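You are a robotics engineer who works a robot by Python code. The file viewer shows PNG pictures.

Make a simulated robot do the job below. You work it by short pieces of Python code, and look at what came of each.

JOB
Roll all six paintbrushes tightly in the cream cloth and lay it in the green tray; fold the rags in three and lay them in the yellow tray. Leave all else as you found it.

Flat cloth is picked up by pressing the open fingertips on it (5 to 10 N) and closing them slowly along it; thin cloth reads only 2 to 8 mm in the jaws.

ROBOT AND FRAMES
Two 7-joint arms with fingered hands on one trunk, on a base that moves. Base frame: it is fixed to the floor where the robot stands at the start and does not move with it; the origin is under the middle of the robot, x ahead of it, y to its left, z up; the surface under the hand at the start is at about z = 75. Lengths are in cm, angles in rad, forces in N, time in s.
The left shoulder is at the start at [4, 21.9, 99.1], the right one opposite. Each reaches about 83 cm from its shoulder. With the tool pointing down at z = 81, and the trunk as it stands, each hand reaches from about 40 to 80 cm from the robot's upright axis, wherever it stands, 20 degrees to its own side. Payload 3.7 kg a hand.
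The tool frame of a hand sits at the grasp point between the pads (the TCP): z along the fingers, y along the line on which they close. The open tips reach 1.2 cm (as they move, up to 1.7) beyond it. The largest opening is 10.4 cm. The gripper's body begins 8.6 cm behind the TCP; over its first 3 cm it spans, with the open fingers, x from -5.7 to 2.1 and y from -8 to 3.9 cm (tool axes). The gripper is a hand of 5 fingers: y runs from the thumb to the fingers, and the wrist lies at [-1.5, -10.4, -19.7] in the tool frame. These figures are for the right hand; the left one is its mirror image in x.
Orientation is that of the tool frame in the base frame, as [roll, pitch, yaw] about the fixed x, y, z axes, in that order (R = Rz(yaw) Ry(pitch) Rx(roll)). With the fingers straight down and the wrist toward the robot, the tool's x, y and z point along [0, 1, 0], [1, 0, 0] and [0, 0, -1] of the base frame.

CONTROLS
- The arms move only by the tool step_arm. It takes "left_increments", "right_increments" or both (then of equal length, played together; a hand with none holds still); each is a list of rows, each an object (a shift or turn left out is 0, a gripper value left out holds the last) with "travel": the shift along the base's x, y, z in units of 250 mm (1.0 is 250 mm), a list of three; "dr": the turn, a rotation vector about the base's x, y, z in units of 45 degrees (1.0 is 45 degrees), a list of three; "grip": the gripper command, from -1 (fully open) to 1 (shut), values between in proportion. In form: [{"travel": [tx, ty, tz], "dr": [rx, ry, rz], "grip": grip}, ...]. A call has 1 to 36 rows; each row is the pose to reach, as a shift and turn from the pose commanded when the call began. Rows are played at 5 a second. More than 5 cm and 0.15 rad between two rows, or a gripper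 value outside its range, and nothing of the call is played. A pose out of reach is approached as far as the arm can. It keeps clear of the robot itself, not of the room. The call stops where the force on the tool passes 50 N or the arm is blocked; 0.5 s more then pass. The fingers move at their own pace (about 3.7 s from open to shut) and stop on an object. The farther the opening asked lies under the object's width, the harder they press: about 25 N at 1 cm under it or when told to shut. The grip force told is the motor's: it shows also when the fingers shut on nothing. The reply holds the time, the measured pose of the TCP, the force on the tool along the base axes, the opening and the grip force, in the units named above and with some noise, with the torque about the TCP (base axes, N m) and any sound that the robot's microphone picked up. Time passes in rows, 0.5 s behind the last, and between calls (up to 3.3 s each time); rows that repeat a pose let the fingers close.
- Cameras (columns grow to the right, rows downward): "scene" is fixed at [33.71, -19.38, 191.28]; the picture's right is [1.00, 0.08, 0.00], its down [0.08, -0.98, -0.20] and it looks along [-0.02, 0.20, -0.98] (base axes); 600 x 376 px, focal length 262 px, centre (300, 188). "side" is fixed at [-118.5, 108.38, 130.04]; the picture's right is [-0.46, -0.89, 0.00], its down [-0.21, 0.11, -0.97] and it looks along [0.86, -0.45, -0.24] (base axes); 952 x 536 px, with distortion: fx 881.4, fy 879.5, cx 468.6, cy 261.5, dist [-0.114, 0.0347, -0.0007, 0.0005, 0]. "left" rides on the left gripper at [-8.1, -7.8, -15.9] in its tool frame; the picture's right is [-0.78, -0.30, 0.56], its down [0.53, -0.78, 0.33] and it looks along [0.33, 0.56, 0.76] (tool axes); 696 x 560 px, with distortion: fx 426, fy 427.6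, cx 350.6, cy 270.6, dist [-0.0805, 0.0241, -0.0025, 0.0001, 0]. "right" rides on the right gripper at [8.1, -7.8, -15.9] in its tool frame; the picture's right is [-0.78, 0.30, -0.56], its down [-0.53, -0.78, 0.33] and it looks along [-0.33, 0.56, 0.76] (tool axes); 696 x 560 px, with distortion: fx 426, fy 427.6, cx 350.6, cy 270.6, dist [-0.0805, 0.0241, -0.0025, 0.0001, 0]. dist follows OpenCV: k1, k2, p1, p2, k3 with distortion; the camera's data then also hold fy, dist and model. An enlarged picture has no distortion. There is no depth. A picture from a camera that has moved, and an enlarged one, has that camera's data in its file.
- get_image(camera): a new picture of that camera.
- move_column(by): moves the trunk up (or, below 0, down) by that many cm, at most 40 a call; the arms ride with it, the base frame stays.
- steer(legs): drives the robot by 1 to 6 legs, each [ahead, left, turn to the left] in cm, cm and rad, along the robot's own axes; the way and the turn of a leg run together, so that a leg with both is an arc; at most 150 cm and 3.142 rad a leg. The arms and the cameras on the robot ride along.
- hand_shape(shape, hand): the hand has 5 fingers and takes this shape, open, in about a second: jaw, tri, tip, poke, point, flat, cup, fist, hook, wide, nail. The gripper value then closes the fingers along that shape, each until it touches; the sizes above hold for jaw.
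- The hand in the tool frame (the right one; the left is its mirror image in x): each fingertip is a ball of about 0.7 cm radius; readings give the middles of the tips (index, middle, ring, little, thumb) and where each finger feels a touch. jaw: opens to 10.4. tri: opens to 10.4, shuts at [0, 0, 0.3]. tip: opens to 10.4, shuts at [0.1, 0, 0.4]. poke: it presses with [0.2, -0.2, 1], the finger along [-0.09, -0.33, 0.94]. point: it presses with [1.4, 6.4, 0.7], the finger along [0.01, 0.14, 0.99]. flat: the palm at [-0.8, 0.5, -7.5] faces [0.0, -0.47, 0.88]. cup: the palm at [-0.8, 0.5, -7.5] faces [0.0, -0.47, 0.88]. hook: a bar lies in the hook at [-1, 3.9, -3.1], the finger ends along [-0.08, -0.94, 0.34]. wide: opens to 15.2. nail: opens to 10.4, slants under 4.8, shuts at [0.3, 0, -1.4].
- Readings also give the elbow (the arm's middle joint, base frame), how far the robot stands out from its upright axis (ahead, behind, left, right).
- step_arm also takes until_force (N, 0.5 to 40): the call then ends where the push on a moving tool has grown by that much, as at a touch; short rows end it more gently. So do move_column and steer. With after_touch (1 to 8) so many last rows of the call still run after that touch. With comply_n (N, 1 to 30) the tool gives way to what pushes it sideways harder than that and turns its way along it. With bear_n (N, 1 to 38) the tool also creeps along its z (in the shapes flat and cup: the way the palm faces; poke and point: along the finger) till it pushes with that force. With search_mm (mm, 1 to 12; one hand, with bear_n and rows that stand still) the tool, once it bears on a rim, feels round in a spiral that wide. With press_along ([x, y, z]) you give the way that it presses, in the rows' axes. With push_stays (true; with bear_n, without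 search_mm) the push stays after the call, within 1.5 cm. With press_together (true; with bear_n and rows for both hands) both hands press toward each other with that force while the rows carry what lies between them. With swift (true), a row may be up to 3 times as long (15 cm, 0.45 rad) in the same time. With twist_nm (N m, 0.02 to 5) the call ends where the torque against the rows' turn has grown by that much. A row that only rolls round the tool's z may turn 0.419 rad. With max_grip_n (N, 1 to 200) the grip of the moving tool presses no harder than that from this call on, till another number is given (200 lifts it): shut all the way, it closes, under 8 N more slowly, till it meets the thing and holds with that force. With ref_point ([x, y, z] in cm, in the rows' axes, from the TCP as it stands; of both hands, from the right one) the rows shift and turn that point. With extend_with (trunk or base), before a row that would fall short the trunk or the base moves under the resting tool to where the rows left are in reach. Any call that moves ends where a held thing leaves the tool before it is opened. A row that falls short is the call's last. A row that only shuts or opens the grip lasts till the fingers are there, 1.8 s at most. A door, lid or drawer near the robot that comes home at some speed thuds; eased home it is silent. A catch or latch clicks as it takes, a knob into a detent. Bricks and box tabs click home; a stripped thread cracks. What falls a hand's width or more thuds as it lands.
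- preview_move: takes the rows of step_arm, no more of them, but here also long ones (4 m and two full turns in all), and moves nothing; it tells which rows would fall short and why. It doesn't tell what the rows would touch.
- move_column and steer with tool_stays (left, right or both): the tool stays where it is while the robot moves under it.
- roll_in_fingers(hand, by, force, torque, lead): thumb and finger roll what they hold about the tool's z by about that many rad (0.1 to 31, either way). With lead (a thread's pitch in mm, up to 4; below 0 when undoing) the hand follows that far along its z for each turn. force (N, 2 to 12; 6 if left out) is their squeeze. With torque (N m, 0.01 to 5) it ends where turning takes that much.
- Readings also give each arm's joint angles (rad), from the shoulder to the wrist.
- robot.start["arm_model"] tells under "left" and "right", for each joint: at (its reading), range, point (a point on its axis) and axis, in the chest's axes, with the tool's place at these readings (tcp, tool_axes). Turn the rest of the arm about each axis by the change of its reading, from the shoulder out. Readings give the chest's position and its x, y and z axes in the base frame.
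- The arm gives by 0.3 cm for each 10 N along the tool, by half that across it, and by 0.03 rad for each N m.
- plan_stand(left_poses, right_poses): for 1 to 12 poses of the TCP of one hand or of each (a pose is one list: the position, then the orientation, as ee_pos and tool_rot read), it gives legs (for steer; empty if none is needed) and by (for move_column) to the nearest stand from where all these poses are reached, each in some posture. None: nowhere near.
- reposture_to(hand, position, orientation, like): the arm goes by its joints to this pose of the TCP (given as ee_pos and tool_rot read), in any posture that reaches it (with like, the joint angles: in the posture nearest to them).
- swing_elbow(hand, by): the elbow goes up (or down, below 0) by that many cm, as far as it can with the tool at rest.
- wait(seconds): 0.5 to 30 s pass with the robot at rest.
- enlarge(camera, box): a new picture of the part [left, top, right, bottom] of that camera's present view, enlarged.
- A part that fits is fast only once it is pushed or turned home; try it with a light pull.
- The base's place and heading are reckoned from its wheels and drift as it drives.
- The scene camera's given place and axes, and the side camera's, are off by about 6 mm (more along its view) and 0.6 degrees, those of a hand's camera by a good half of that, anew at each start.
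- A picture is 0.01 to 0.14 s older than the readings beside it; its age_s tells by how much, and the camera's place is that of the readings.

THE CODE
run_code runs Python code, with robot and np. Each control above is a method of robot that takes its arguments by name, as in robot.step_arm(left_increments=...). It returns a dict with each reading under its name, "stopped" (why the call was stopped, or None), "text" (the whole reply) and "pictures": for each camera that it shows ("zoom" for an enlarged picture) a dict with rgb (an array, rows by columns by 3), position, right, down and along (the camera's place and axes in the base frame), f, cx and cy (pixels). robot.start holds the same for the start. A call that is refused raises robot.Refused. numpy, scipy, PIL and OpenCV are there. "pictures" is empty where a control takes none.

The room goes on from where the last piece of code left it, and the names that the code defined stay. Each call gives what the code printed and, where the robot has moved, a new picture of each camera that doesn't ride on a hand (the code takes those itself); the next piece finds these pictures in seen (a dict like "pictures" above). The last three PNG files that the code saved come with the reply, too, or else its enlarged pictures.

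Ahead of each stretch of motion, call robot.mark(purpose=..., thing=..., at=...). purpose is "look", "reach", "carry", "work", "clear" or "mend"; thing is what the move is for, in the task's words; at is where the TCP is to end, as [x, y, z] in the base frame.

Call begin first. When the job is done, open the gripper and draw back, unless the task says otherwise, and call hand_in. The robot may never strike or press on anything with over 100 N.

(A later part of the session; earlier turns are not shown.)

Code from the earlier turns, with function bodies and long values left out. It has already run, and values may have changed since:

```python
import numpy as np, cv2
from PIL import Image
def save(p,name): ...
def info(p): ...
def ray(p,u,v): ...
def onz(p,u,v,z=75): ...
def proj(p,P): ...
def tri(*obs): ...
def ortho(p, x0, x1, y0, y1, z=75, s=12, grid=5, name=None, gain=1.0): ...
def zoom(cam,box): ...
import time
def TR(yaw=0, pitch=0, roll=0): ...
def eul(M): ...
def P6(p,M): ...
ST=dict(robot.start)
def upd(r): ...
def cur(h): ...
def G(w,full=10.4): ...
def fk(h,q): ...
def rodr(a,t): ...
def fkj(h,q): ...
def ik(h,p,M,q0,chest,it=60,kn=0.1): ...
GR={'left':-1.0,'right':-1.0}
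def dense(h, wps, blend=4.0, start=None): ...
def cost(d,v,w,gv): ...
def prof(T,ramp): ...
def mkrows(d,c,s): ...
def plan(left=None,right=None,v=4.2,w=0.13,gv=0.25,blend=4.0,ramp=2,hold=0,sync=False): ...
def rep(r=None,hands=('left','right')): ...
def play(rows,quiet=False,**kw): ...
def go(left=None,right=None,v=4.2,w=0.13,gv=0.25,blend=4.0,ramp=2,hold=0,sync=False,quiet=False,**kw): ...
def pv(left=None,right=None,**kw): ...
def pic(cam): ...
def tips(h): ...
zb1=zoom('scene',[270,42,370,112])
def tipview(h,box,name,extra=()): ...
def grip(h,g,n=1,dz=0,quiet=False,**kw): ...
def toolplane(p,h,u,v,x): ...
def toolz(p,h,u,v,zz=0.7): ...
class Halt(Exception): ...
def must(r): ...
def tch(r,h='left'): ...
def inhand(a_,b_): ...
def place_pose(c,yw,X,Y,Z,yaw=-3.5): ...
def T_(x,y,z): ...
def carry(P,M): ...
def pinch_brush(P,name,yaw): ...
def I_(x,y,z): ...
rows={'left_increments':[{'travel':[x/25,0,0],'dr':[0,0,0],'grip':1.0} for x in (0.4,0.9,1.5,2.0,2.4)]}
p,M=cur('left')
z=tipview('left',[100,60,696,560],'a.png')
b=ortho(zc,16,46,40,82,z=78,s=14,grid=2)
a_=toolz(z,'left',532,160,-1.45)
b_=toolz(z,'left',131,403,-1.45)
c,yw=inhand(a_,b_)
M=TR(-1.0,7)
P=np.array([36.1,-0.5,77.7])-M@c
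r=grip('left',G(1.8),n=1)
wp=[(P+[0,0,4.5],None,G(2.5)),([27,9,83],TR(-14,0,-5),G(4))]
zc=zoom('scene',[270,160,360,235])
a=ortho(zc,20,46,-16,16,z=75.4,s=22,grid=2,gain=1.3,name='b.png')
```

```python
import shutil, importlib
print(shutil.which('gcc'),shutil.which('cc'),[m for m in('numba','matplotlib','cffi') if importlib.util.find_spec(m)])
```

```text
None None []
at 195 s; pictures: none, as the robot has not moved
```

```python
src='''
import numpy as np, cv2, copy
class Sim:
    def __init__(s,c=2.0,mu_t=0.5,mu_c=0.5,mu_b=0.5,mu_bb=0.35,mu_f=1.0,th=0.1,N=41,xs=None,NF=8):
        s.N=N; s.L=30/(N-1); s.th=th; s.NF=NF
        xs=xs or [(9.0,0),(10.1,0.5),(11.2,0),(12.45,0),(13.75,0),(11.83,1.03)]
        s.X=np.r_[np.arange(N)*s.L+1j*th,[x+1j*(2*th+0.6+z) for x,z in xs],np.full(2*NF,100+50j),[-50-1j,100-1j]]
        n=len(s.X); s.V=np.zeros(n,complex); s.W=np.zeros(n); s.A=np.zeros(n)
        m=15/N; s.im=np.r_[np.full(N,1/m),np.full(6,1/12),np.zeros(2*NF+2)]; s.iI=np.r_[np.zeros(N),np.full(6,1/(6*0.36)),np.zeros(2*NF+2)]
        s.r=np.r_[np.full(N,th),np.full(6,0.6)]; s.nc=N+6
        f0=N+6; s.f0=f0
        s.sa=np.r_[np.arange(N-1),N+np.arange(6),f0+2*np.arange(NF),n-2]; s.sb=np.r_[np.arange(1,N),N+np.arange(6),f0+1+2*np.arange(NF),n-1]
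        s.sr=np.r_[np.full(N-1,th),np.full(6,0.6),np.full(NF,0.68),1.0]
        ns=len(s.sa); s.ok=np.ones((s.nc,ns),bool); s.mu=np.zeros((s.nc,ns)); s.k=np.full((s.nc,ns),1.5e6)
        i=np.arange(N)[:,None]; j=np.arange(N-1)[None]; s.ok[:N,:N-1]=(j-i>1)|(i-j>2); s.ok[:N,N-1:N+5]=False
        s.ok[N:,N-1:N+5]=np.triu(np.ones((6,6),bool),1)
        s.mu[:N,:N-1]=mu_c; s.mu[N:,:N-1]=mu_b; s.mu[N:,N-1:N+5]=mu_bb; s.mu[:N,N+5:-1]=mu_f; s.mu[N:,N+5:-1]=0.45; s.mu[:,-1]=mu_t
        s.k[:,N+5:-1]=4e5; s.k[N:,N-1:N+5]=5e6
        s.H=np.zeros((s.nc,ns)); s.B=0.5*981*c**3/s.L; s.pin=None; s.frames=[]; s.F=0
    def caps(s,C): # list of (a,b)
        C=list(C)+[(100+50j,100+51j)]*(s.NF-len(C)); return np.array(C,complex).ravel()
    def setf(s,C): s.X[s.f0:s.f0+2*s.NF]=s.caps(C)
    def run(s,T,fn,pin=None,snap=1):
        dt=1.25e-4; N=s.N; n=len(s.X); blocks=max(1,int(T/dt/25)); X=s.X; V=s.V; f0=s.f0; f1=f0+2*s.NF
        s.setf(fn(0)); fm=0
        for b in range(blocks):
            V[f0:f1]=(s.caps(fn((b+1)/blocks))-X[f0:f1])/(25*dt)
            a=X[s.sa][None]; e=X[s.sb][None]-a; p=X[:s.nc,None]-a
            t=np.clip((p*e.conj()).real/(abs(e)**2+1e-12),0,1); near=s.ok&(abs(p-t*e)<s.r[:,None]+s.sr[None]+0.2)
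            s.H[~near]=0; I,J=np.nonzero(near); A=s.sa[J]; Bq=s.sb[J]; R=s.r[I]+s.sr[J]; mu=s.mu[I,J]; k=s.k[I,J]; H=s.H[I,J]; rI=s.r[I]; rJ=s.sr[J]
            idx=np.r_[I,A,Bq]; idw=np.r_[I,A]; pp=pin((b+1)/blocks) if pin else None
            isf=(A>=f0)&(A<f1)
            for q in range(25):
                a=X[A]; e=X[Bq]-a; p=X[I]-a; t=np.clip((p.real*e.real+p.imag*e.imag)/(e.real**2+e.imag**2+1e-12),0,1)
                d=p-t*e; dd=abs(d)+1e-9; nn=d/dd; pen=R-dd
                v=(V[I]-V[A]*(1-t)-V[Bq]*t)*nn.conj(); vt=v.imag-s.W[I]*rI-s.W[A]*rJ
                fn_=np.maximum(0,k*pen-150*v.real)*(pen>0); lim=mu*fn_
                H=np.clip(H-0.5*k*vt*dt,-lim,lim); ft=np.clip(H-80*vt,-lim,lim)
                f=(fn_+1j*ft)*nn; ff=np.concatenate((f,-f*(1-t),-f*t))
                F=np.bincount(idx,ff.real,n)+1j*np.bincount(idx,ff.imag,n)
                Tq=np.bincount(idw,np.concatenate((-ft*rI,-ft*rJ)),n)
                e=X[1:N]-X[:N-1]; l=abs(e); u=e/l; dv=(V[1:N]-V[:N-1])*u.conj()
                om=dv.imag/l; M=s.B*(np.angle(u[1:]*u[:-1].conj())+0.004*(om[1:]-om[:-1])); g=np.zeros(N-1); g[1:]+=M; g[:-1]-=M
                fe=(4e6*(l-s.L)+150*dv.real+1j*g/l)*u; F[:N-1]+=fe; F[1:N]-=fe
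                if pp:
                    for (ii,pt) in pp: F[ii]+=3e5*(pt-X[ii])-100*V[ii]
                V[:s.nc]+=dt*(F[:s.nc]*s.im[:s.nc]-981j-6*V[:s.nc]); s.W+=dt*(Tq*s.iI-25*s.W); X+=dt*V; s.A+=dt*s.W
            s.H[I,J]=H; fm=max(fm,fn_[isf].sum()/1e5)
            if snap and (b+1)%max(1,blocks//snap)==0: s.frames.append((X.copy(),fm))
        return fm
    def draw(s,X,txt='',sc=11,w=25,h=8,x0=None):
        im=np.full((h*sc,w*sc,3),255,np.uint8); N=s.N; x0=X[N:N+6].real.mean()-w*0.45
        P=lambda z:(int((z.real-x0)*sc*8),int((h-0.3-z.imag)*sc*8))
        for k in range(s.NF):
            a,b=X[s.f0+2*k],X[s.f0+2*k+1]
            if a.imag<40: cv2.line(im,P(a),P(b),(120,200,120) if k<4 else (150,150,230),int(1.36*sc),16,3)
        for z in X[N:N+6]: cv2.circle(im,P(z),int(0.6*sc*8),(220,130,40),-1,16,3)
        cv2.polylines(im,[np.array([P(z) for z in X[:N]],np.int32)],False,(0,0,0),1,16,3); cv2.circle(im,P(X[0]),20,(255,0,0),-1,16,3)
        cv2.putText(im,txt+' x%.1f'%X[N:N+6].real.mean(),(2,10),0,0.35,(0,0,200),1); im[:,-1]=0; im[-1]=0
        return im
    def stats(s):
        N=s.N; c=s.X[N:N+6].mean(); a=np.unwrap(np.angle(s.X[:N]-c)); b=s.X[N:N+6]
        return dict(turns=round(abs(a[-1]-a[0])/2/np.pi,2),span=round(abs(b[:,None]-b[None]).max()+1.2,1),R=round(abs(s.X[:N]-c).max(),1))
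def jaw(p,w,pitch=0):
    # p: midpoint of tip centres
    r=np.exp(-1j*np.radians(pitch)); at=np.radians(26-2.6*w); af=np.radians(35-3*w)
    t0=-(w/2+0.68); t1=t0+2.5*(1j*np.cos(at)-np.sin(at)); t2=t1+4*(1j*np.cos(at-.25)-np.sin(at-.25))
    f0=(w/2+0.68); f1=f0+2*(1j*np.cos(af)+np.sin(af)); f2=f1+4*(1j*np.cos(af-.25)+np.sin(af-.25))
    return [(p+r*a,p+r*b) for a,b in((t0,t1),(t1,t2),(f0,f1),(f1,f2))]
def lerp(K,t):
    K=np.array(K); u=np.linspace(0,1,len(K)); return np.interp(t,u,K.real)+1j*np.interp(t,u,K.imag)
def sheet(sims,cols):
    rows=[]
    for s in sims:
        ims=[s.draw(X,'%.1fN'%f) for X,f in s.frames]
        while len(ims)%cols: ims.append(ims[0]*0+200)
        rows+= [np.hstack(ims[i:i+cols]) for i in range(0,len(ims),cols)]
    return np.vstack(rows)
'''
open('xsec.py','w').write(src)
import xsec, importlib, os; importlib.reload(xsec); from xsec import *
print(os.cpu_count())
def fold(s,path,T=1.6,fence=(),snap=4):
    ip=3; s.ok[:ip+1,s.N+5:s.N+9]=False
    s.run(0.3,lambda t:[],pin=lambda t:[(ip,lerp([2.25+.1j,2.5+1.0j],t))],snap=0)
    s.run(T,lambda t:jaw(lerp(path,t)+0.1j,0.3)+list(fence),pin=lambda t:[(ip,lerp(path,t))],snap=snap)
t0=time.time(); s=Sim(); fold(s,[2.5+1j,5+4j,9+5j,13+4.5j,16+3.5j,18.3+2.3j,18.8+1j],snap=5); print(time.time()-t0,s.stats())
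Image.fromarray(sheet([s],5)).save('a.png')
```

```text
2
1.460413932800293 {'turns': np.float64(0.99), 'span': np.float64(6.2), 'R': np.float64(15.3)}
at 195 s; pictures: a.png
```

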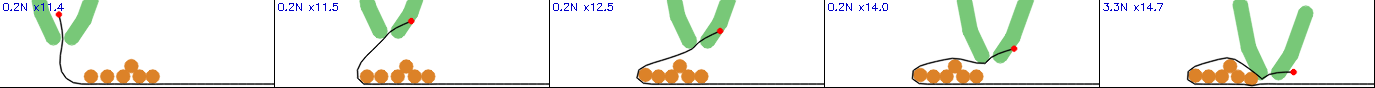

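```python
import copy
def ext(s):
    b=s.X[s.N:s.N+6]; return b.real.min()-0.6,b.real.max()+0.6,b.imag.max()+0.6
def start(**kw):
    s=Sim(**kw); fold(s,[2.5+1j,5+4j,9+5j,13+4.5j,16+3.3j,19+2.6j,20+1.1j],snap=0)
    s.run(0.5,lambda t:jaw(20+1.2j+4j*max(0,t-.4),0.3+2*min(1,t*2.5)),snap=1); s.ok[:4,s.N+5:s.N+9]=True
    return s
def plate(s,h,dx,T=2,snap=4):
    x0=ext(s)[0]
    s.run(0.3,lambda t:[(x0-30+1j*(h+.68+2*(1-t)),x0+8+1j*(h+.68+2*(1-t)))],snap=0)
    s.run(T,lambda t:[(x0-30+dx*t+1j*(h+.68),x0+8+dx*t+1j*(h+.68))],snap=snap)
def turn(s,w=3.4,p0=-20,p1=45,zc=1.5,lift=0.8,snap=1):
    a,b,top=ext(s); xc=(a+b)/2; W=b-a+1.6
    z0=0.9+(W/2+.68)*np.sin(np.radians(abs(p0))); z1=0.9+(w/2+.68)*np.sin(np.radians(abs(p0)))
    s.run(0.3,lambda t:jaw(xc+1j*(z0+4*(1-t)),W,p0),snap=0)
    s.run(0.5,lambda t:jaw(xc+1j*(z0+(z1-z0)*t),W+(w-W)*t,p0),snap=snap)
    adv=np.radians(p1-p0)*2.0
    def f(t):
        p=p0+(p1-p0)*t; return jaw(xc+adv*t+1j*max(z1,1.0+(w/2+.68)*np.sin(np.radians(p))),w,p)
    s.run(0.6,f,snap=snap); zz=max(z1,1.0+(w/2+.68)*np.sin(np.radians(p1)))
    s.run(0.4,lambda t:jaw(xc+adv+1j*(zz+1.2*min(1,2*t))+np.exp(1j*np.radians(90-p1))*5*max(0,t-.5)*2,w+3*min(1,2*t),p1),snap=snap)
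s0=start(); A=copy.deepcopy(s0); plate(A,2.2,22,snap=4); print(A.stats())
B=copy.deepcopy(s0); B.frames=[]
for k in range(5): turn(B); print(B.stats())
Image.fromarray(sheet([A,B],5)).save('a.png')
```

```text
{'turns': np.float64(1.0), 'span': np.float64(7.2), 'R': np.float64(11.9)}
{'turns': np.float64(1.0), 'span': np.float64(6.2), 'R': np.float64(13.4)}
{'turns': np.float64(1.0), 'span': np.float64(5.7), 'R': np.float64(11.0)}
{'turns': np.float64(1.0), 'span': np.float64(6.3), 'R': np.float64(12.4)}
{'turns': np.float64(0.99), 'span': np.float64(6.6), 'R': np.float64(14.4)}
{'turns': np.float64(0.98), 'span': np.float64(7.1), 'R': np.float64(16.1)}
at 195 s; pictures: a.png
```

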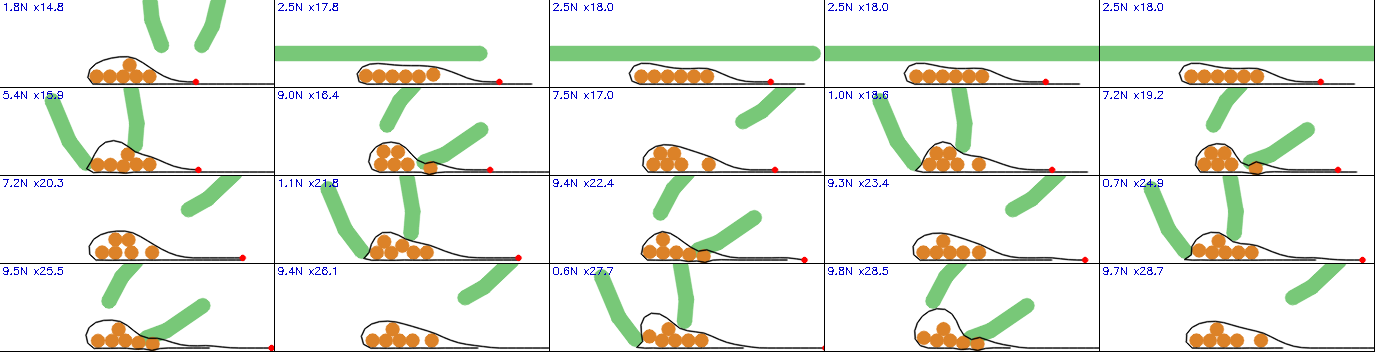

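```python
def cext(s):
    a,b,top=ext(s); return a,b,top
def fold1(s,end=15.5,snap=0):
    fold(s,[2.5+1j,5+4j,9+5j,12+4.5j,end-1.2+3.8j,end+3.0j],T=1.3,snap=snap)
    s.run(0.5,lambda t:jaw(end+3.1j+4j*max(0,t-.4),0.3+2*min(1,t*2.5)),snap=1); s.ok[:4,s.N+5:s.N+9]=True
def fold2(s,path,T=1.8,snap=3,other=()):
    ip=s.N-4; s.ok[ip:s.N,s.N+5:s.N+9]=False; x=s.X[ip].real
    s.run(0.3,lambda t:[],pin=lambda t:[(ip,lerp([x+.1j,x+1.0j],t))],snap=0)
    path=[x+1j]+path
    s.run(T,lambda t:jaw(lerp(path,t)+0.1j,0.3)+list(other),pin=lambda t:[(ip,lerp(path,t))],snap=snap)
    e=path[-1]; s.run(0.5,lambda t:jaw(e+.1j+4j*max(0,t-.4),0.3+2*min(1,t*2.5))+list(other),snap=1); s.ok[ip:s.N,s.N+5:s.N+9]=True
def liftlay(s,w=3.0,H=9,back=7,pitch=0):
    a,b,top=ext(s); xc=(a+b)/2; W=b-a+1.8
    s.run(0.3,lambda t:jaw(xc+1j*(1.05+4*(1-t)),W),snap=0)
    s.run(0.7,lambda t:jaw(xc+1.05j,W+(w-W)*t),snap=1)
    s.run(0.8,lambda t:jaw(xc+1j*(1.05+H*t),w),snap=0); s.run(0.3,lambda t:jaw(xc+1j*(1.05+H),w),snap=0)
    s.run(1.0,lambda t:jaw(xc-back*t+1j*(1.05+H+(0.5-H)*t),w,pitch*t),snap=2)
    s.run(0.6,lambda t:jaw(xc-back+1j*(1.55+4*max(0,t-.5)*2),w+3*min(1,2*t),pitch),snap=1)
out=[]
for kw in (dict(),dict(c=1.3,mu_c=0.8),dict(c=2.6,mu_c=0.3)):
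    s=Sim(**kw); fold1(s); a,b,top=ext(s)
    fold2(s,[b+9+5j,b+3+9j,b-4+9j,b-8+6j,b-9.5+3j,b-10+1.2j]); print(s.stats())
    liftlay(s); print(s.stats()); a,b,top=ext(s); plate(s,top-0.3,10,T=1,snap=1); print(s.stats()); out.append(s)
Image.fromarray(sheet(out,5)).save('a.png')
```

```text
{'turns': np.float64(1.49), 'span': np.float64(7.2), 'R': np.float64(7.9)}
{'turns': np.float64(1.51), 'span': np.float64(6.9), 'R': np.float64(5.5)}
{'turns': np.float64(1.44), 'span': np.float64(7.2), 'R': np.float64(5.4)}
{'turns': np.float64(1.49), 'span': np.float64(7.2), 'R': np.float64(7.8)}
{'turns': np.float64(1.51), 'span': np.float64(7.2), 'R': np.float64(7.4)}
{'turns': np.float64(1.86), 'span': np.float64(7.2), 'R': np.float64(4.4)}
{'turns': np.float64(1.49), 'span': np.float64(7.2), 'R': np.float64(7.7)}
{'turns': np.float64(0.96), 'span': np.float64(7.2), 'R': np.float64(11.1)}
{'turns': np.float64(0.58), 'span': np.float64(7.3), 'R': np.float64(16.1)}
at 195 s; pictures: a.png
```

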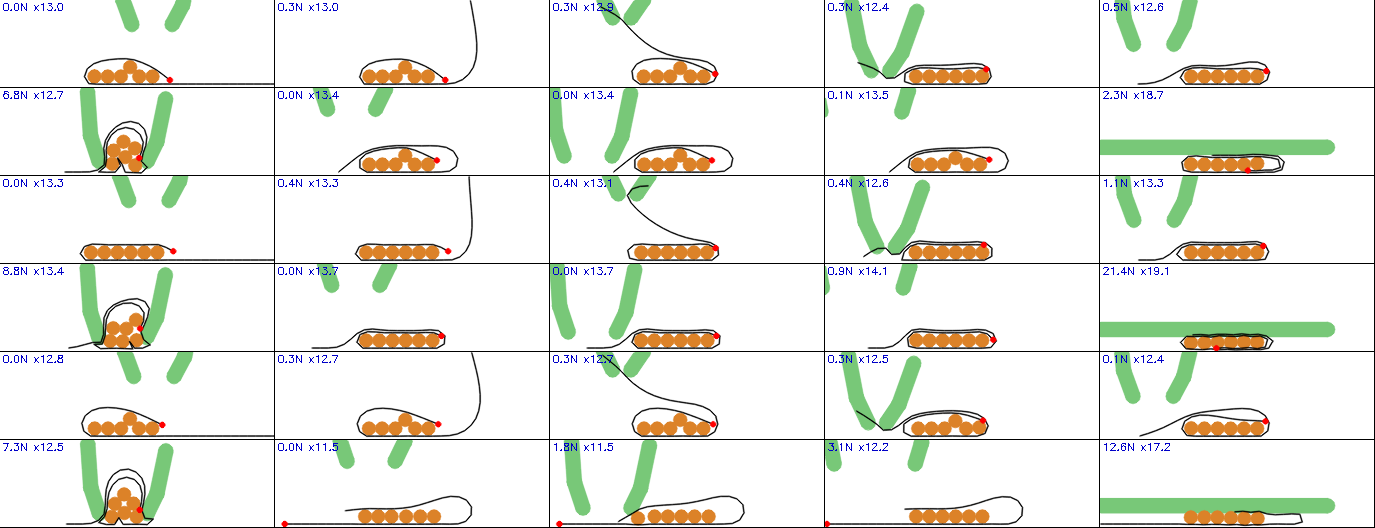

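```python
FAR=(100+50j,1,0)
def mv(s,T,A0,A1,B0=FAR,B1=None,snap=0):
    B1=B1 or B0
    f=lambda a,b,t:[x+(y-x)*t for x,y in zip(a,b)]
    return s.run(T,lambda t:jaw(*f(A0,A1,t))+jaw(*f(B0,B1,t)),snap=snap)
def seq(s,hand,keys,other=FAR):
    for (T,k0,k1,sn) in keys:
        if hand==0: mv(s,T,k0,k1,other,other,sn)
        else: mv(s,T,other,other,k0,k1,sn)
def zc_(w,p,z0=0.92): return z0+(w/2+.68)*abs(np.sin(np.radians(p)))
def cen(s): return s.X[s.N:s.N+6].mean()
def stroke(s,hand,other,w,p0,p1,first=False,rel=None):
    a,b,top=ext(s); xc=(a+b)/2; W=b-a+1.8
    K0=(xc+1j*(zc_(W,p0)+4),W,p0); K1=(xc+1j*zc_(W,p0),W,p0)
    x2=(a-0.3+w/2) if first else xc
    K2=(x2+1j*max(zc_(w,p0),0),w,p0)
    seq(s,hand,[(0.3,K0,K1,0),(0.5,K1,K2,1)],other)
    if other is not FAR:
        p,w_,pi=other; O1=(p+0.8*np.exp(1j*np.radians(90-pi))+0.5j,w_+2.5,pi); O2=(O1[0]+5*np.exp(1j*np.radians(90-pi)),w_+2.5,pi)
        seq(s,1-hand,[(0.25,other,O1,0),(0.25,O1,O2,0)],K2)
    Kp=K2; n=4
    for i in range(1,n+1):
        p=p0+(p1-p0)*i/n; K=(x2+np.radians(p-p0)*1.8+1j*max(zc_(w,p),K2[0].imag),w,p); seq(s,hand,[(0.15,Kp,K,int(i==n))]); Kp=K
    return Kp
out=[]
for kw in (dict(),dict(c=1.3,mu_c=0.8),dict(c=2.6,mu_c=0.3)):
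    s=Sim(mu_bb=0.55,**kw); fold1(s,13.5)
    K=stroke(s,0,FAR,3.4,0,45,first=True)
    for k in range(1,4): K=stroke(s,k%2,K,3.6,-20,45); 
    s.run(0.5,lambda t:[],snap=1); print(s.stats()); out.append(s)
Image.fromarray(sheet(out,5)).save('a.png')
```

```text
{'turns': np.float64(1.02), 'span': np.float64(5.3), 'R': np.float64(17.9)}
{'turns': np.float64(1.02), 'span': np.float64(4.9), 'R': np.float64(17.7)}
{'turns': np.float64(0.5), 'span': np.float64(5.9), 'R': np.float64(19.2)}
at 195 s; pictures: a.png
```

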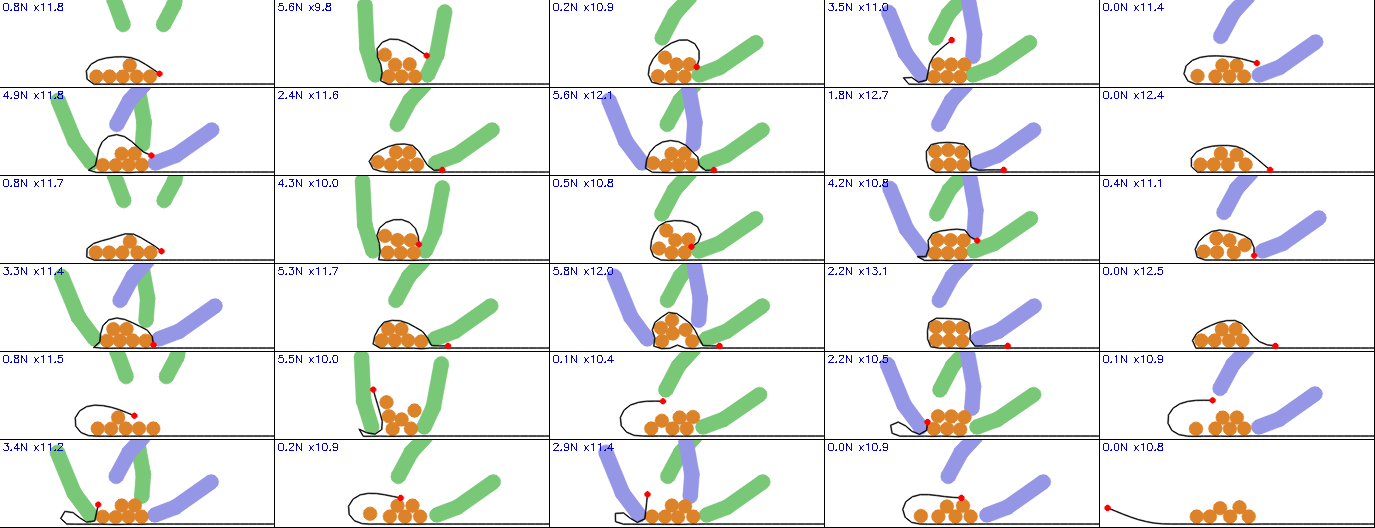

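```python
robot.mark(purpose='reach',thing='cream cloth, near edge',at=[27.7,7.6,76])
r=upd(robot.hand_shape(shape='jaw',hand='left')); GR['left']=-1
ML=TR(-20,1,-4); MR=TR(20,1,4)
wl=[([27.7,7.6,79],ML,G(3.0))]; wr=[([27,-12,85],MR,G(4)),([27.3,-7.3,79],None,G(3.0))]
pv(left=wl,right=wr,gv=0.11)
must(go(left=wl,right=wr,gv=0.11,hold=1,max_grip_n=200))
print(tips('left').round(2)); print(tips('right').round(2))
Lp=pic('left'); Rp=pic('right')
a=ortho(Lp,20,44,-15,15,z=74.8,s=22,grid=2,gain=1.4); b=ortho(Rp,20,44,-15,15,z=74.8,s=22,grid=2,gain=1.4); Image.fromarray(np.hstack([a,b])).save('b.png')
z=tipview('right',[200,180,480,480],'a.png')
```

```text
16 rows: every row is in reach
left fingertips at the last pose, as now bent (base frame): [[32.8, 5.0, 78.6], [33.2, 6.7, 78.4], [33.7, 8.2, 78.6], [33.8, 10.1, 80.0], [22.1, 9.5, 78.9]]
right fingertips at the last pose, as now bent (base frame): [[32.5, -4.6, 78.7], [33.1, -6.1, 78.5], [33.7, -7.8, 78.8], [34.1, -9.4, 80.6], [21.7, -9.2, 79.0]]
  | left joints allow a turn about the tool's z of: [3.84, -0.698]
  | right joints allow a turn about the tool's z of: [5.411, -0.698]
left t 200.7 p [27.65  7.61 78.94] ypr [-19.9   0.7  -4.5] F [0.3, 0.3, 0.1] w 2.7 gf 0.1 q [ 0.58  0.62 -0.91  2.18  0.49 -1.43  0.8 ] el [ 7. 39. 90.]
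right t 200.7 p [27.22 -7.23 79.05] ypr [20.2  0.8  3.9] F [-0.2, 0.3, 0.3] w 2.95 gf 0.0 q [ 1.24  0.75 -1.66  2.19 -2.55  1.17 -1.84] el [ 14. -42. 103.]
[[29.59  6.3  78.59]
 [30.    7.85 78.37]
 [30.71  9.35 78.72]
 [31.49 10.89 79.78]
 [25.45  8.37 78.7 ]]
[[ 29.13  -5.88  78.63]
 [ 29.63  -7.5   78.59]
 [ 30.34  -8.98  78.8 ]
 [ 31.06 -10.53  79.92]
 [ 25.06  -8.01  78.76]]
at 201 s; pictures: scene, side, b.png, a.png
```

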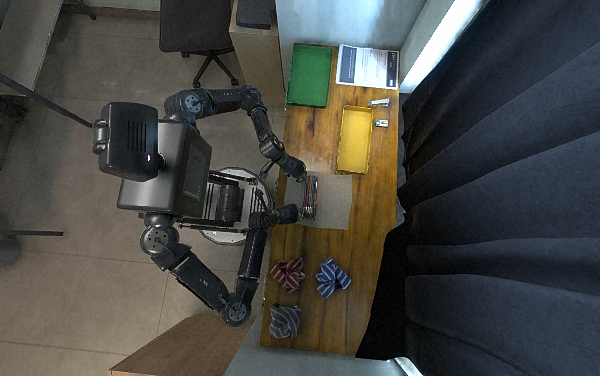

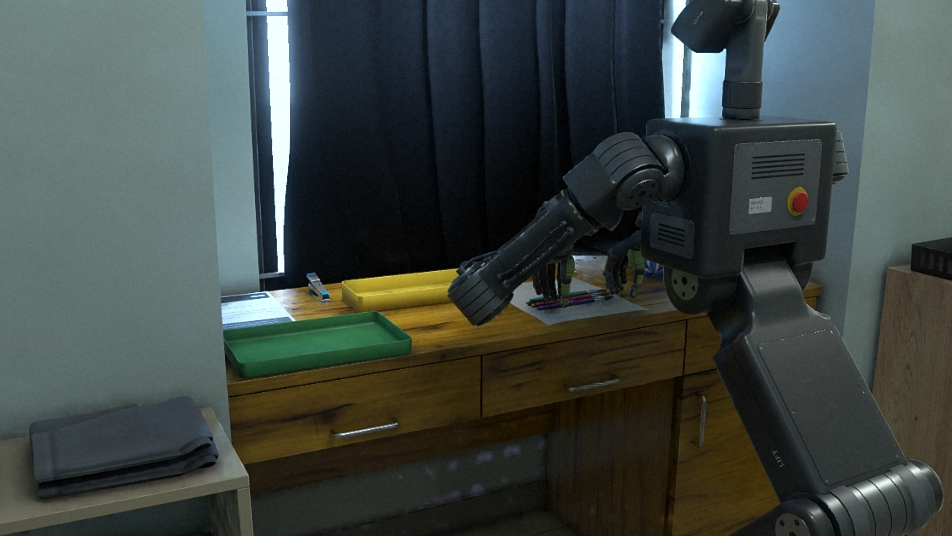

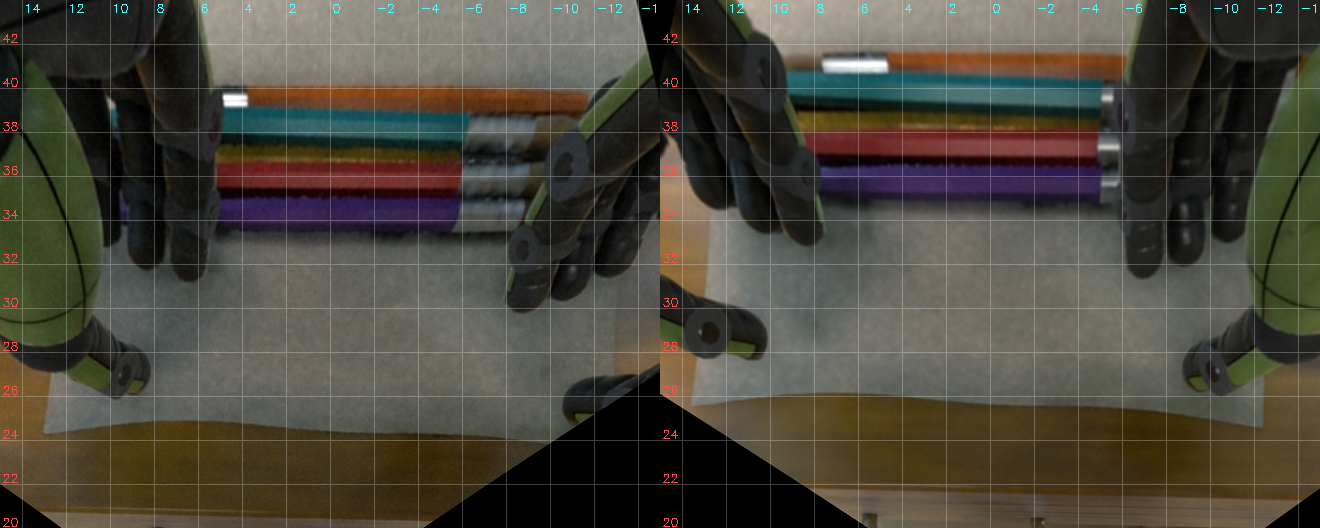

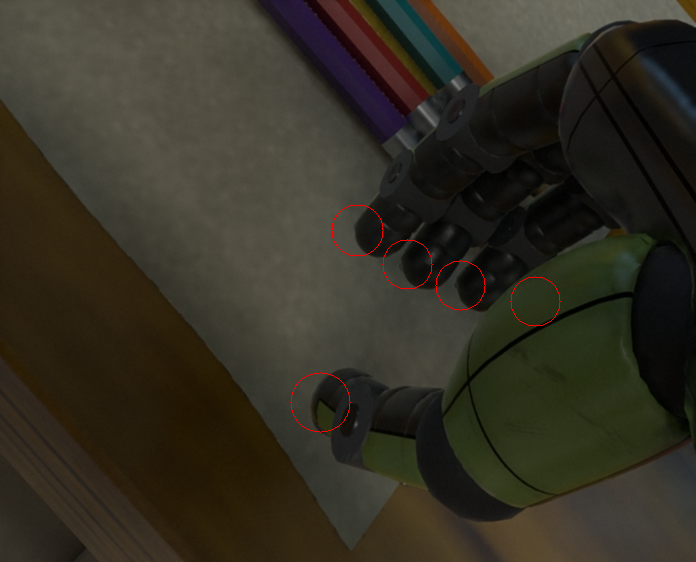

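```python
CAMOFF={'left':(0.12,-0.3),'right':(0.52,-0.05)}
def fixcam(p,cam):
    if cam in CAMOFF:
        p=dict(p); a,b=CAMOFF[cam]; p['position']=np.array(p['position'])-a*np.array(p['right'])-b*np.array(p['down'])
    return p
def pic(cam): return fixcam(robot.get_image(camera=cam)['pictures'][cam],cam)
def zoom(cam,box): return fixcam(robot.enlarge(camera=cam,box=[int(b) for b in box])['pictures']['zoom'],cam)
def hold_rows(hs,n,g=None):
    return {h+'_increments':[{'travel':[0,0,0],'dr':[0,0,0],'grip':GR[h] if g is None else g} for _ in range(n)] for h in hs}
def close_rows(hs,w0,n=8,stay='fingers',extra=2):
    out={}
    for h in hs:
        p,M=cur(h); d=M[:,1].copy(); d[2]=0; d/=np.linalg.norm(d); k={'fingers':0.5,'thumb':-0.5,'mid':0}[stay]; rs=[]
        for i in list(range(1,n+1))+[n]*extra:
            w=w0*(1-i/n); rs.append({'travel':(d*k*(w0-w)/25).tolist(),'dr':[0,0,0],'grip':G(w)})
        out[h+'_increments']=rs
    return out
both=['left','right']
must(go(left=[([27.25,7.6,76.2],None,None)],right=[([27.5,-7.3,76.3],None,None)],v=1.3,ramp=1,quiet=True))
r=must(play(hold_rows(both,6),bear_n=6)); tch(r,'left'); tch(r,'right')
robot.mark(purpose='work',thing='cream cloth, near edge',at=[28.7,7.1,76])
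r=must(play(close_rows(both,2.9),bear_n=6,max_grip_n=15)); tch(r,'left'); tch(r,'right')
save(zoom('left',[250,200,600,480]),'a.png'); save(zoom('right',[100,200,450,480]),'b.png'); save(zoom('side',[510,260,650,338]),'c.png')
```

```text
| left joints allow a turn about the tool's z of: [3.84, -0.873]
  | right joints allow a turn about the tool's z of: [5.411, -0.698]
left t 203.7 p [27.29  7.53 76.11] ypr [-20.    0.6  -4. ] F [0.1, 0.9, 5.0] w 3.2 gf 0.1 q [ 0.53  0.62 -0.94  2.14  0.42 -1.36  0.79] el [ 5. 39. 89.]
right t 203.7 p [27.55 -7.22 76.33] ypr [20.3  0.4  3.8] F [-0.1, -0.8, 6.9] w 2.99 gf 0.1 q [ 1.18  0.73 -1.69  2.13 -2.62  1.12 -1.83] el [ 14. -42. 102.]
  tips [[-0.55, 2.27, 0.37], [1.05, 2.07, 0.31], [2.68, 2.29, -0.02], [4.31, 2.49, -1.21], [0.04, -2.41, 0.1]] touch None
  tips [[0.58, 2.26, 0.43], [-1.02, 2.04, 0.35], [-2.73, 2.33, 0.03], [-4.35, 2.45, -1.2], [-0.01, -2.29, 0.32]] touch [None, [-1.47, 1.95, 1.07], None, None, None]
STOPPED: stopped in row 3 (left hand): the held thing left the tool; the commanded pose is now the measured one
  | left joints allow a turn about the tool's z of: [3.84, -0.873]
  | right joints allow a turn about the tool's z of: [5.411, -0.698]
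  | stopped in row 3 (left hand): the held thing left the tool; the commanded pose is now the measured one
left t 204.8 p [27.47  7.37 76.04] ypr [-20.    0.7  -4.1] F [0.5, -0.1, 0.4] w 1.6 gf 14.9 q [ 0.53  0.61 -0.94  2.14  0.42 -1.36  0.79] el [ 5. 39. 89.]
right t 204.8 p [27.78 -7.14 76.17] ypr [20.3  0.7  3.8] F [-0.4, 0.2, 0.2] w 1.64 gf 13.9 q [ 1.18  0.73 -1.69  2.12 -2.62  1.11 -1.84] el [ 14. -42. 101.]
Traceback (most recent call last):
  File "code64", line 23, in <module>
    r=must(play(close_rows(both,2.9),bear_n=6,max_grip_n=15)); tch(r,'left'); tch(r,'right')
  File "code25", line 4, in must
    if r.get('stopped'): raise Halt(r['stopped'])
                         ^^^^^^^^^^^^^^^^^^^^^^^^
Halt: stopped in row 3 (left hand): the held thing left the tool; the commanded pose is now the measured one
at 205 s; pictures: scene, side
```

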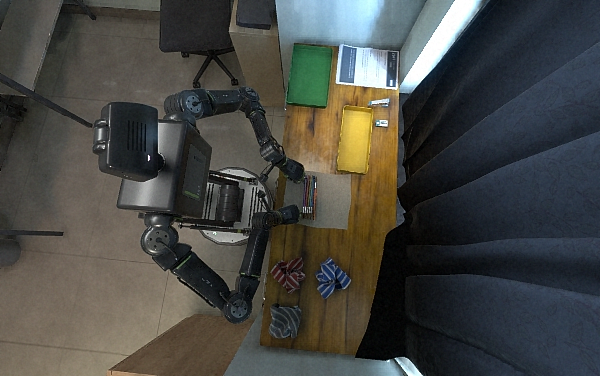

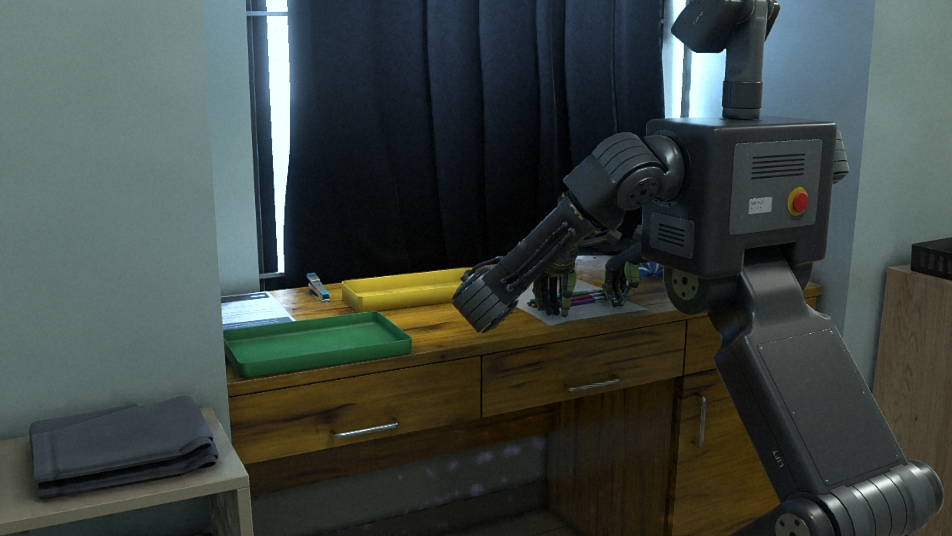

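```python
print(r['text'] if False else '', ST['left_fingertips'],ST['right_fingertips'])
save(zoom('left',[250,200,600,480]),'a.png'); save(zoom('right',[100,200,450,480]),'b.png'); save(zoom('side',[510,260,650,338]),'c.png')
```

```text
[[-0.55, 0.83, 0.26], [1.06, 1.45, 0.19], [2.69, 1.24, 0.01], [4.31, 1.35, -1.19], [-0.14, -0.43, -0.1]] [[0.68, 0.99, 0.25], [-1.05, 1.34, 0.24], [-2.64, 1.3, 0.01], [-4.26, 1.52, -1.2], [0.1, -0.1, -0.24]]
at 205 s; pictures: a.png, b.png, c.png
```

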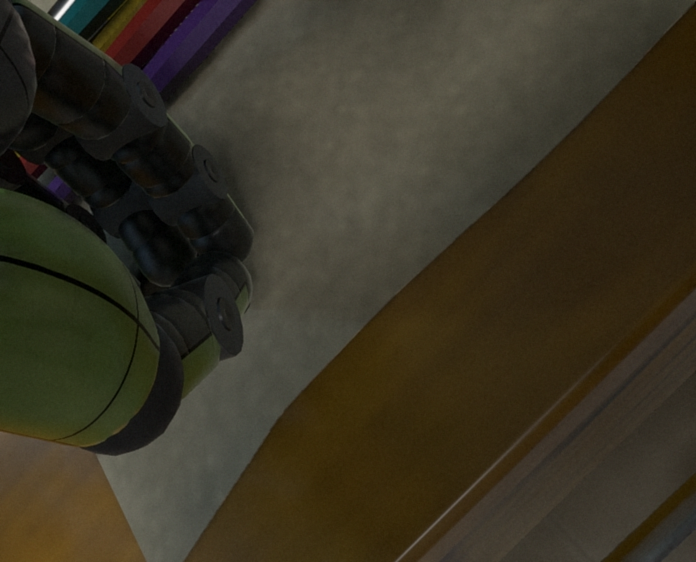

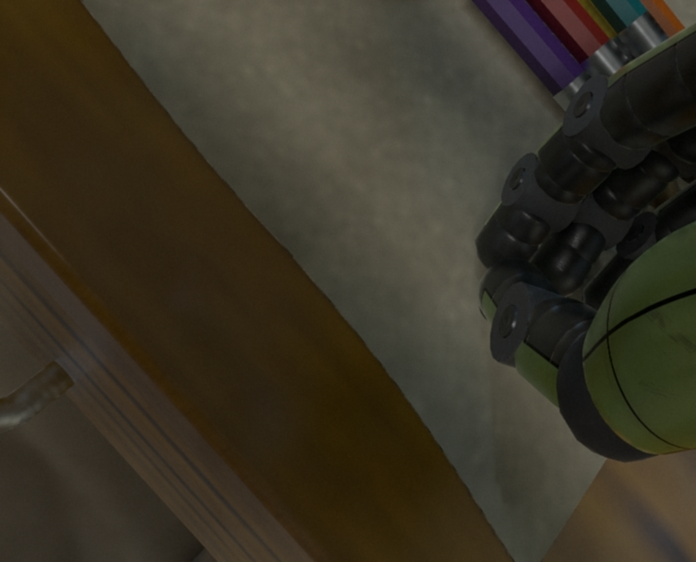

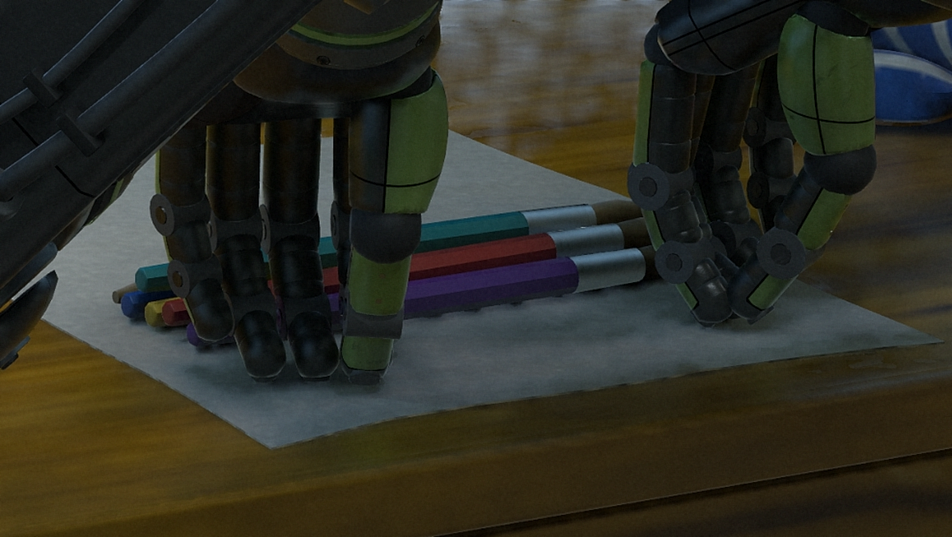

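```python
zc2=zoom('scene',[270,160,360,235]); a=ortho(zc,18,58,-16,16,z=74.8,s=16,grid=2,gain=1.3); b=ortho(zc2,18,58,-16,16,z=74.8,s=16,grid=2,gain=1.3); Image.fromarray(np.hstack([a,b])).save('b.png')
Lp2=pic('left'); Rp2=pic('right')
a=ortho(Lp2,20,36,-15,15,z=74.8,s=22,grid=2,gain=1.6); b=ortho(Rp2,20,36,-15,15,z=74.8,s=22,grid=2,gain=1.6); Image.fromarray(np.hstack([a,b])).save('a.png')
```

```text
at 205 s; pictures: b.png, a.png
```

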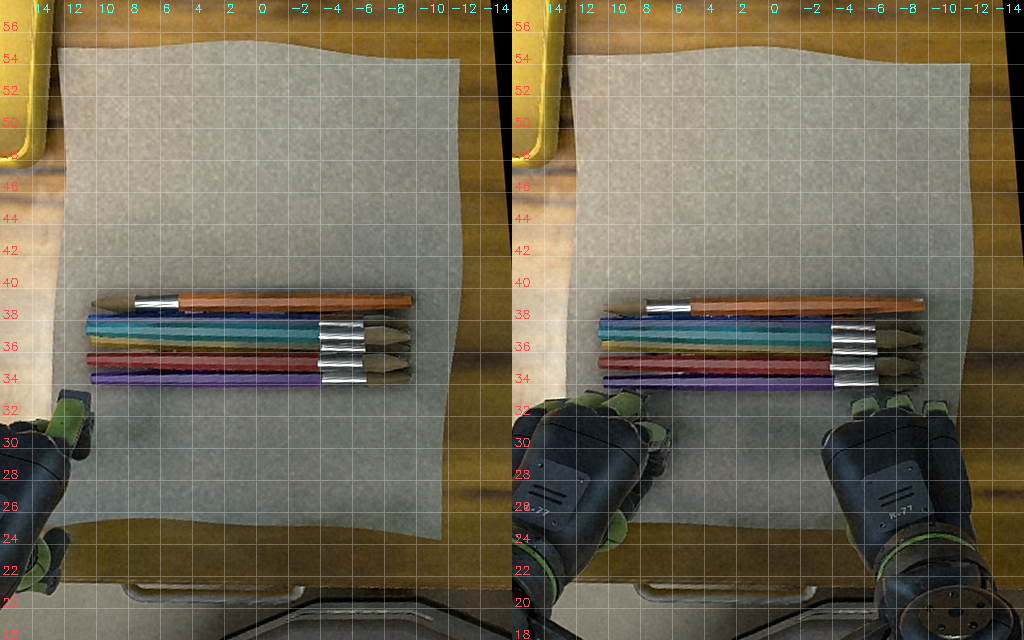

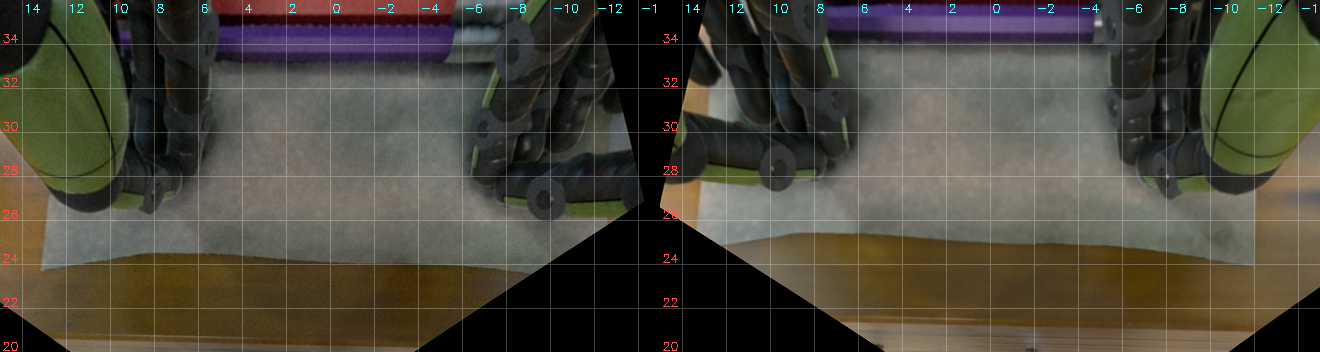

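```python
robot.mark(purpose='mend',thing='cream cloth, near edge',at=[27.2,7.6,76])
ML=TR(-21,-2.5,-3); MR=TR(21,-2,3)
must(go(left=[([27.2,7.6,76.8],ML,G(3.2))],right=[([27.4,-7.4,76.9],MR,G(3.2))],v=1,gv=1,ramp=0,hold=2,quiet=True))
print(ST['left_fingertips'],ST['right_fingertips']); F0={h:(np.array(ST[h+'_force']),np.array(ST[h+'_moment'])) for h in both}; print(F0)
must(go(left=[([27.2,7.6,76.3],None,None)],right=[([27.4,-7.4,76.45],None,None)],v=1,ramp=0,quiet=True))
r=must(play(hold_rows(both,6),bear_n=7)); tch(r,'left'); tch(r,'right')
def cop(h):
    p,M=cur(h); F=np.array(ST[h+'_force'])-F0[h][0]; T=np.array(ST[h+'_moment'])-F0[h][1]
    # centre of pressure in the plane 1.1 cm under the TCP, in tool axes
    x=(-T[1]*100-1.1*F[0])/F[2]; y=(T[0]*100-1.1*F[1])/F[2]; return (M.T@np.array([x,y,0]))[:2].round(2),F
print(cop('left'),cop('right')); print(tips('left'),tips('right'))
```

```text
[[-0.61, 2.32, 0.44], [1.11, 2.29, 0.43], [2.7, 2.28, 0.01], [4.3, 2.53, -1.11], [0.02, -2.38, 0.35]] [[0.62, 2.3, 0.44], [-1.1, 2.29, 0.46], [-2.68, 2.44, 0.03], [-4.33, 2.51, -1.19], [-0.05, -2.38, 0.31]]
{'left': (array([0.1, 0.2, 0.1]), array([-0.01,  0.02, -0.02])), 'right': (array([-0.4,  0.3,  0.4]), array([-0.04, -0.03, -0.03]))}
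  | left joints allow a turn about the tool's z of: [4.014, -1.222]
  | right joints allow a turn about the tool's z of: [6.109, -0.873]
left t 208.3 p [27.22  7.67 76.21] ypr [-20.8  -2.4  -3.1] F [0.2, 1.2, 6.7] w 3.17 gf 0.0 q [ 0.5   0.64 -0.95  2.17  0.36 -1.32  0.79] el [ 4. 39. 89.]
right t 208.3 p [27.37 -7.35 76.32] ypr [20.9 -2.1  3. ] F [-0.5, -1.0, 7.4] w 3.17 gf 0.1 q [ 1.16  0.75 -1.7   2.16 -2.7   1.12 -1.82] el [ 13. -42. 101.]
  tips [[-0.61, 2.32, 0.44], [1.11, 2.29, 0.43], [2.7, 2.28, 0.01], [4.3, 2.53, -1.11], [0.02, -2.38, 0.35]] touch None
  tips [[0.62, 2.3, 0.44], [-1.1, 2.29, 0.46], [-2.68, 2.44, 0.03], [-4.33, 2.51, -1.19], [-0.11, -2.44, 0.23]] touch [None, None, None, None, [0.25, -2.65, 1.2]]
(array([ 0.56, -3.15]), array([0.1, 1. , 6.6])) (array([ 0.52, -2.38]), array([-0.1, -1.3,  7. ]))
[[29.18  6.25 75.9 ]
 [29.76  7.87 75.82]
 [30.31  9.38 76.15]
 [31.09 10.86 77.19]
 [25.01  8.51 75.76]] [[ 29.3   -5.93  76.  ]
 [ 29.91  -7.53  75.89]
 [ 30.61  -8.98  76.24]
 [ 31.24 -10.57  77.37]
 [ 25.13  -8.31  76.  ]]
at 208 s; pictures: scene, side
```

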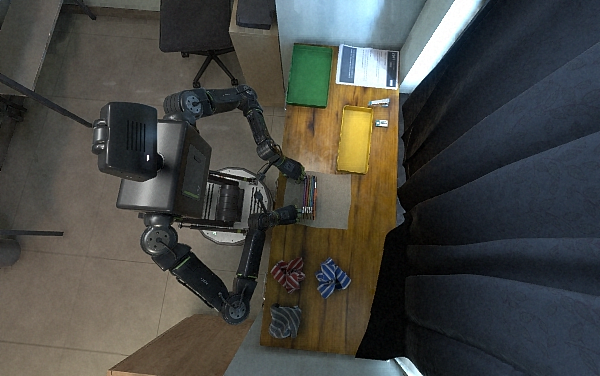

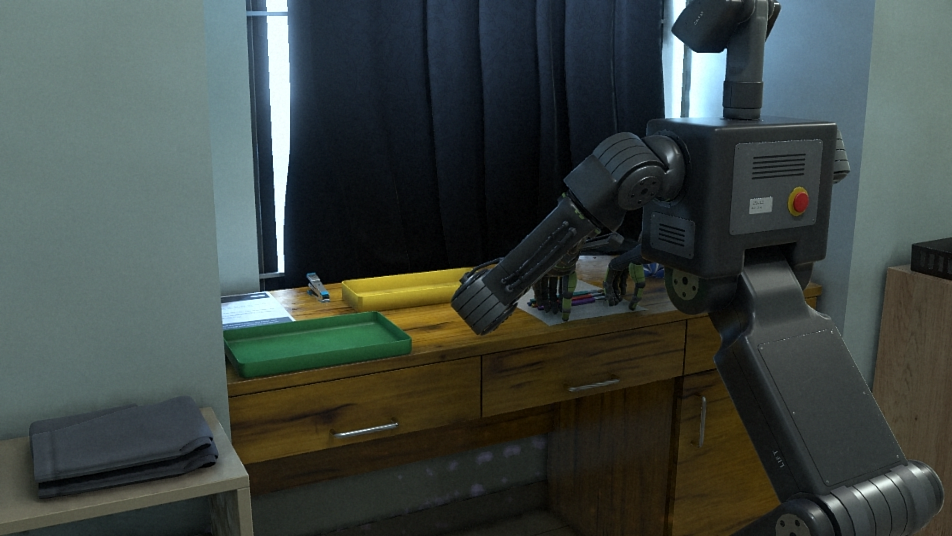

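```python
def pitch_rows(hs,deg,n=3):
    out={}
    for h in hs:
        p,M=cur(h); ax=M[:,0]; out[h+'_increments']=[{'travel':[0,0,0],'dr':(ax*np.radians(deg[h])/(np.pi/4)).tolist(),'grip':GR[h]} for _ in range(n)]
    return out
r=must(play(pitch_rows(both,{'left':1.5,'right':0.9},4),bear_n=8)); print(cop('left'),cop('right'))
robot.mark(purpose='work',thing='cream cloth, near edge',at=[27.3,7.6,76])
r=play(close_rows(both,3.2,n=8,stay='mid',extra=3),bear_n=8,max_grip_n=6); tch(r,'left'); tch(r,'right')
save(zoom('left',[250,200,600,480]),'a.png'); save(zoom('right',[100,200,450,480]),'b.png'); save(zoom('side',[510,260,650,338]),'c.png')
```

```text
| left joints allow a turn about the tool's z of: [4.014, -0.873]
  | right joints allow a turn about the tool's z of: [6.109, -0.873]
left t 209.6 p [27.25  7.65 76.15] ypr [-21.4  -1.3  -3. ] F [0.1, 1.2, 7.9] w 3.19 gf 0.1 q [ 0.52  0.63 -0.95  2.16  0.39 -1.33  0.78] el [ 5. 39. 89.]
right t 209.6 p [27.41 -7.35 76.28] ypr [21.  -1.2  3.2] F [-0.3, -1.0, 7.4] w 3.2 gf 0.1 q [ 1.17  0.74 -1.7   2.15 -2.68  1.11 -1.83] el [ 13. -42. 101.]
(array([ 0.29, -2.73]), array([0. , 1. , 7.8])) (array([ 0.28, -1.75]), array([ 0.1, -1.3,  7. ]))
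  | left joints allow a turn about the tool's z of: [4.014, -1.222]
  | right joints allow a turn about the tool's z of: [6.109, -0.873]
left t 213.3 p [27.32  7.51 75.98] ypr [-21.   -1.7  -3. ] F [1.8, -2.0, 8.4] w 0.86 gf 6.1 q [ 0.51  0.63 -0.95  2.16  0.37 -1.33  0.78] el [ 5. 39. 88.]
right t 213.3 p [27.56 -7.18 76.13] ypr [21.  -1.8  3.1] F [1.8, 2.0, 7.8] w 1.53 gf 6.0 q [ 1.16  0.74 -1.7   2.15 -2.7   1.11 -1.82] el [ 13. -42. 101.]
  tips [[-0.54, 0.78, 0.3], [1.03, 1.14, 0.3], [2.67, 0.68, -0.04], [4.29, 0.89, -1.18], [0.02, -0.62, 0.11]] touch None
  tips [[0.57, 1.0, 0.18], [-1.02, 1.33, 0.23], [-2.63, 0.85, -0.02], [-4.27, 1.14, -1.28], [0.08, -0.77, -0.02]] touch [None, [-1.5, 0.95, 1.04], None, None, None]
at 213 s; pictures: scene, side, a.png, b.png, c.png
```

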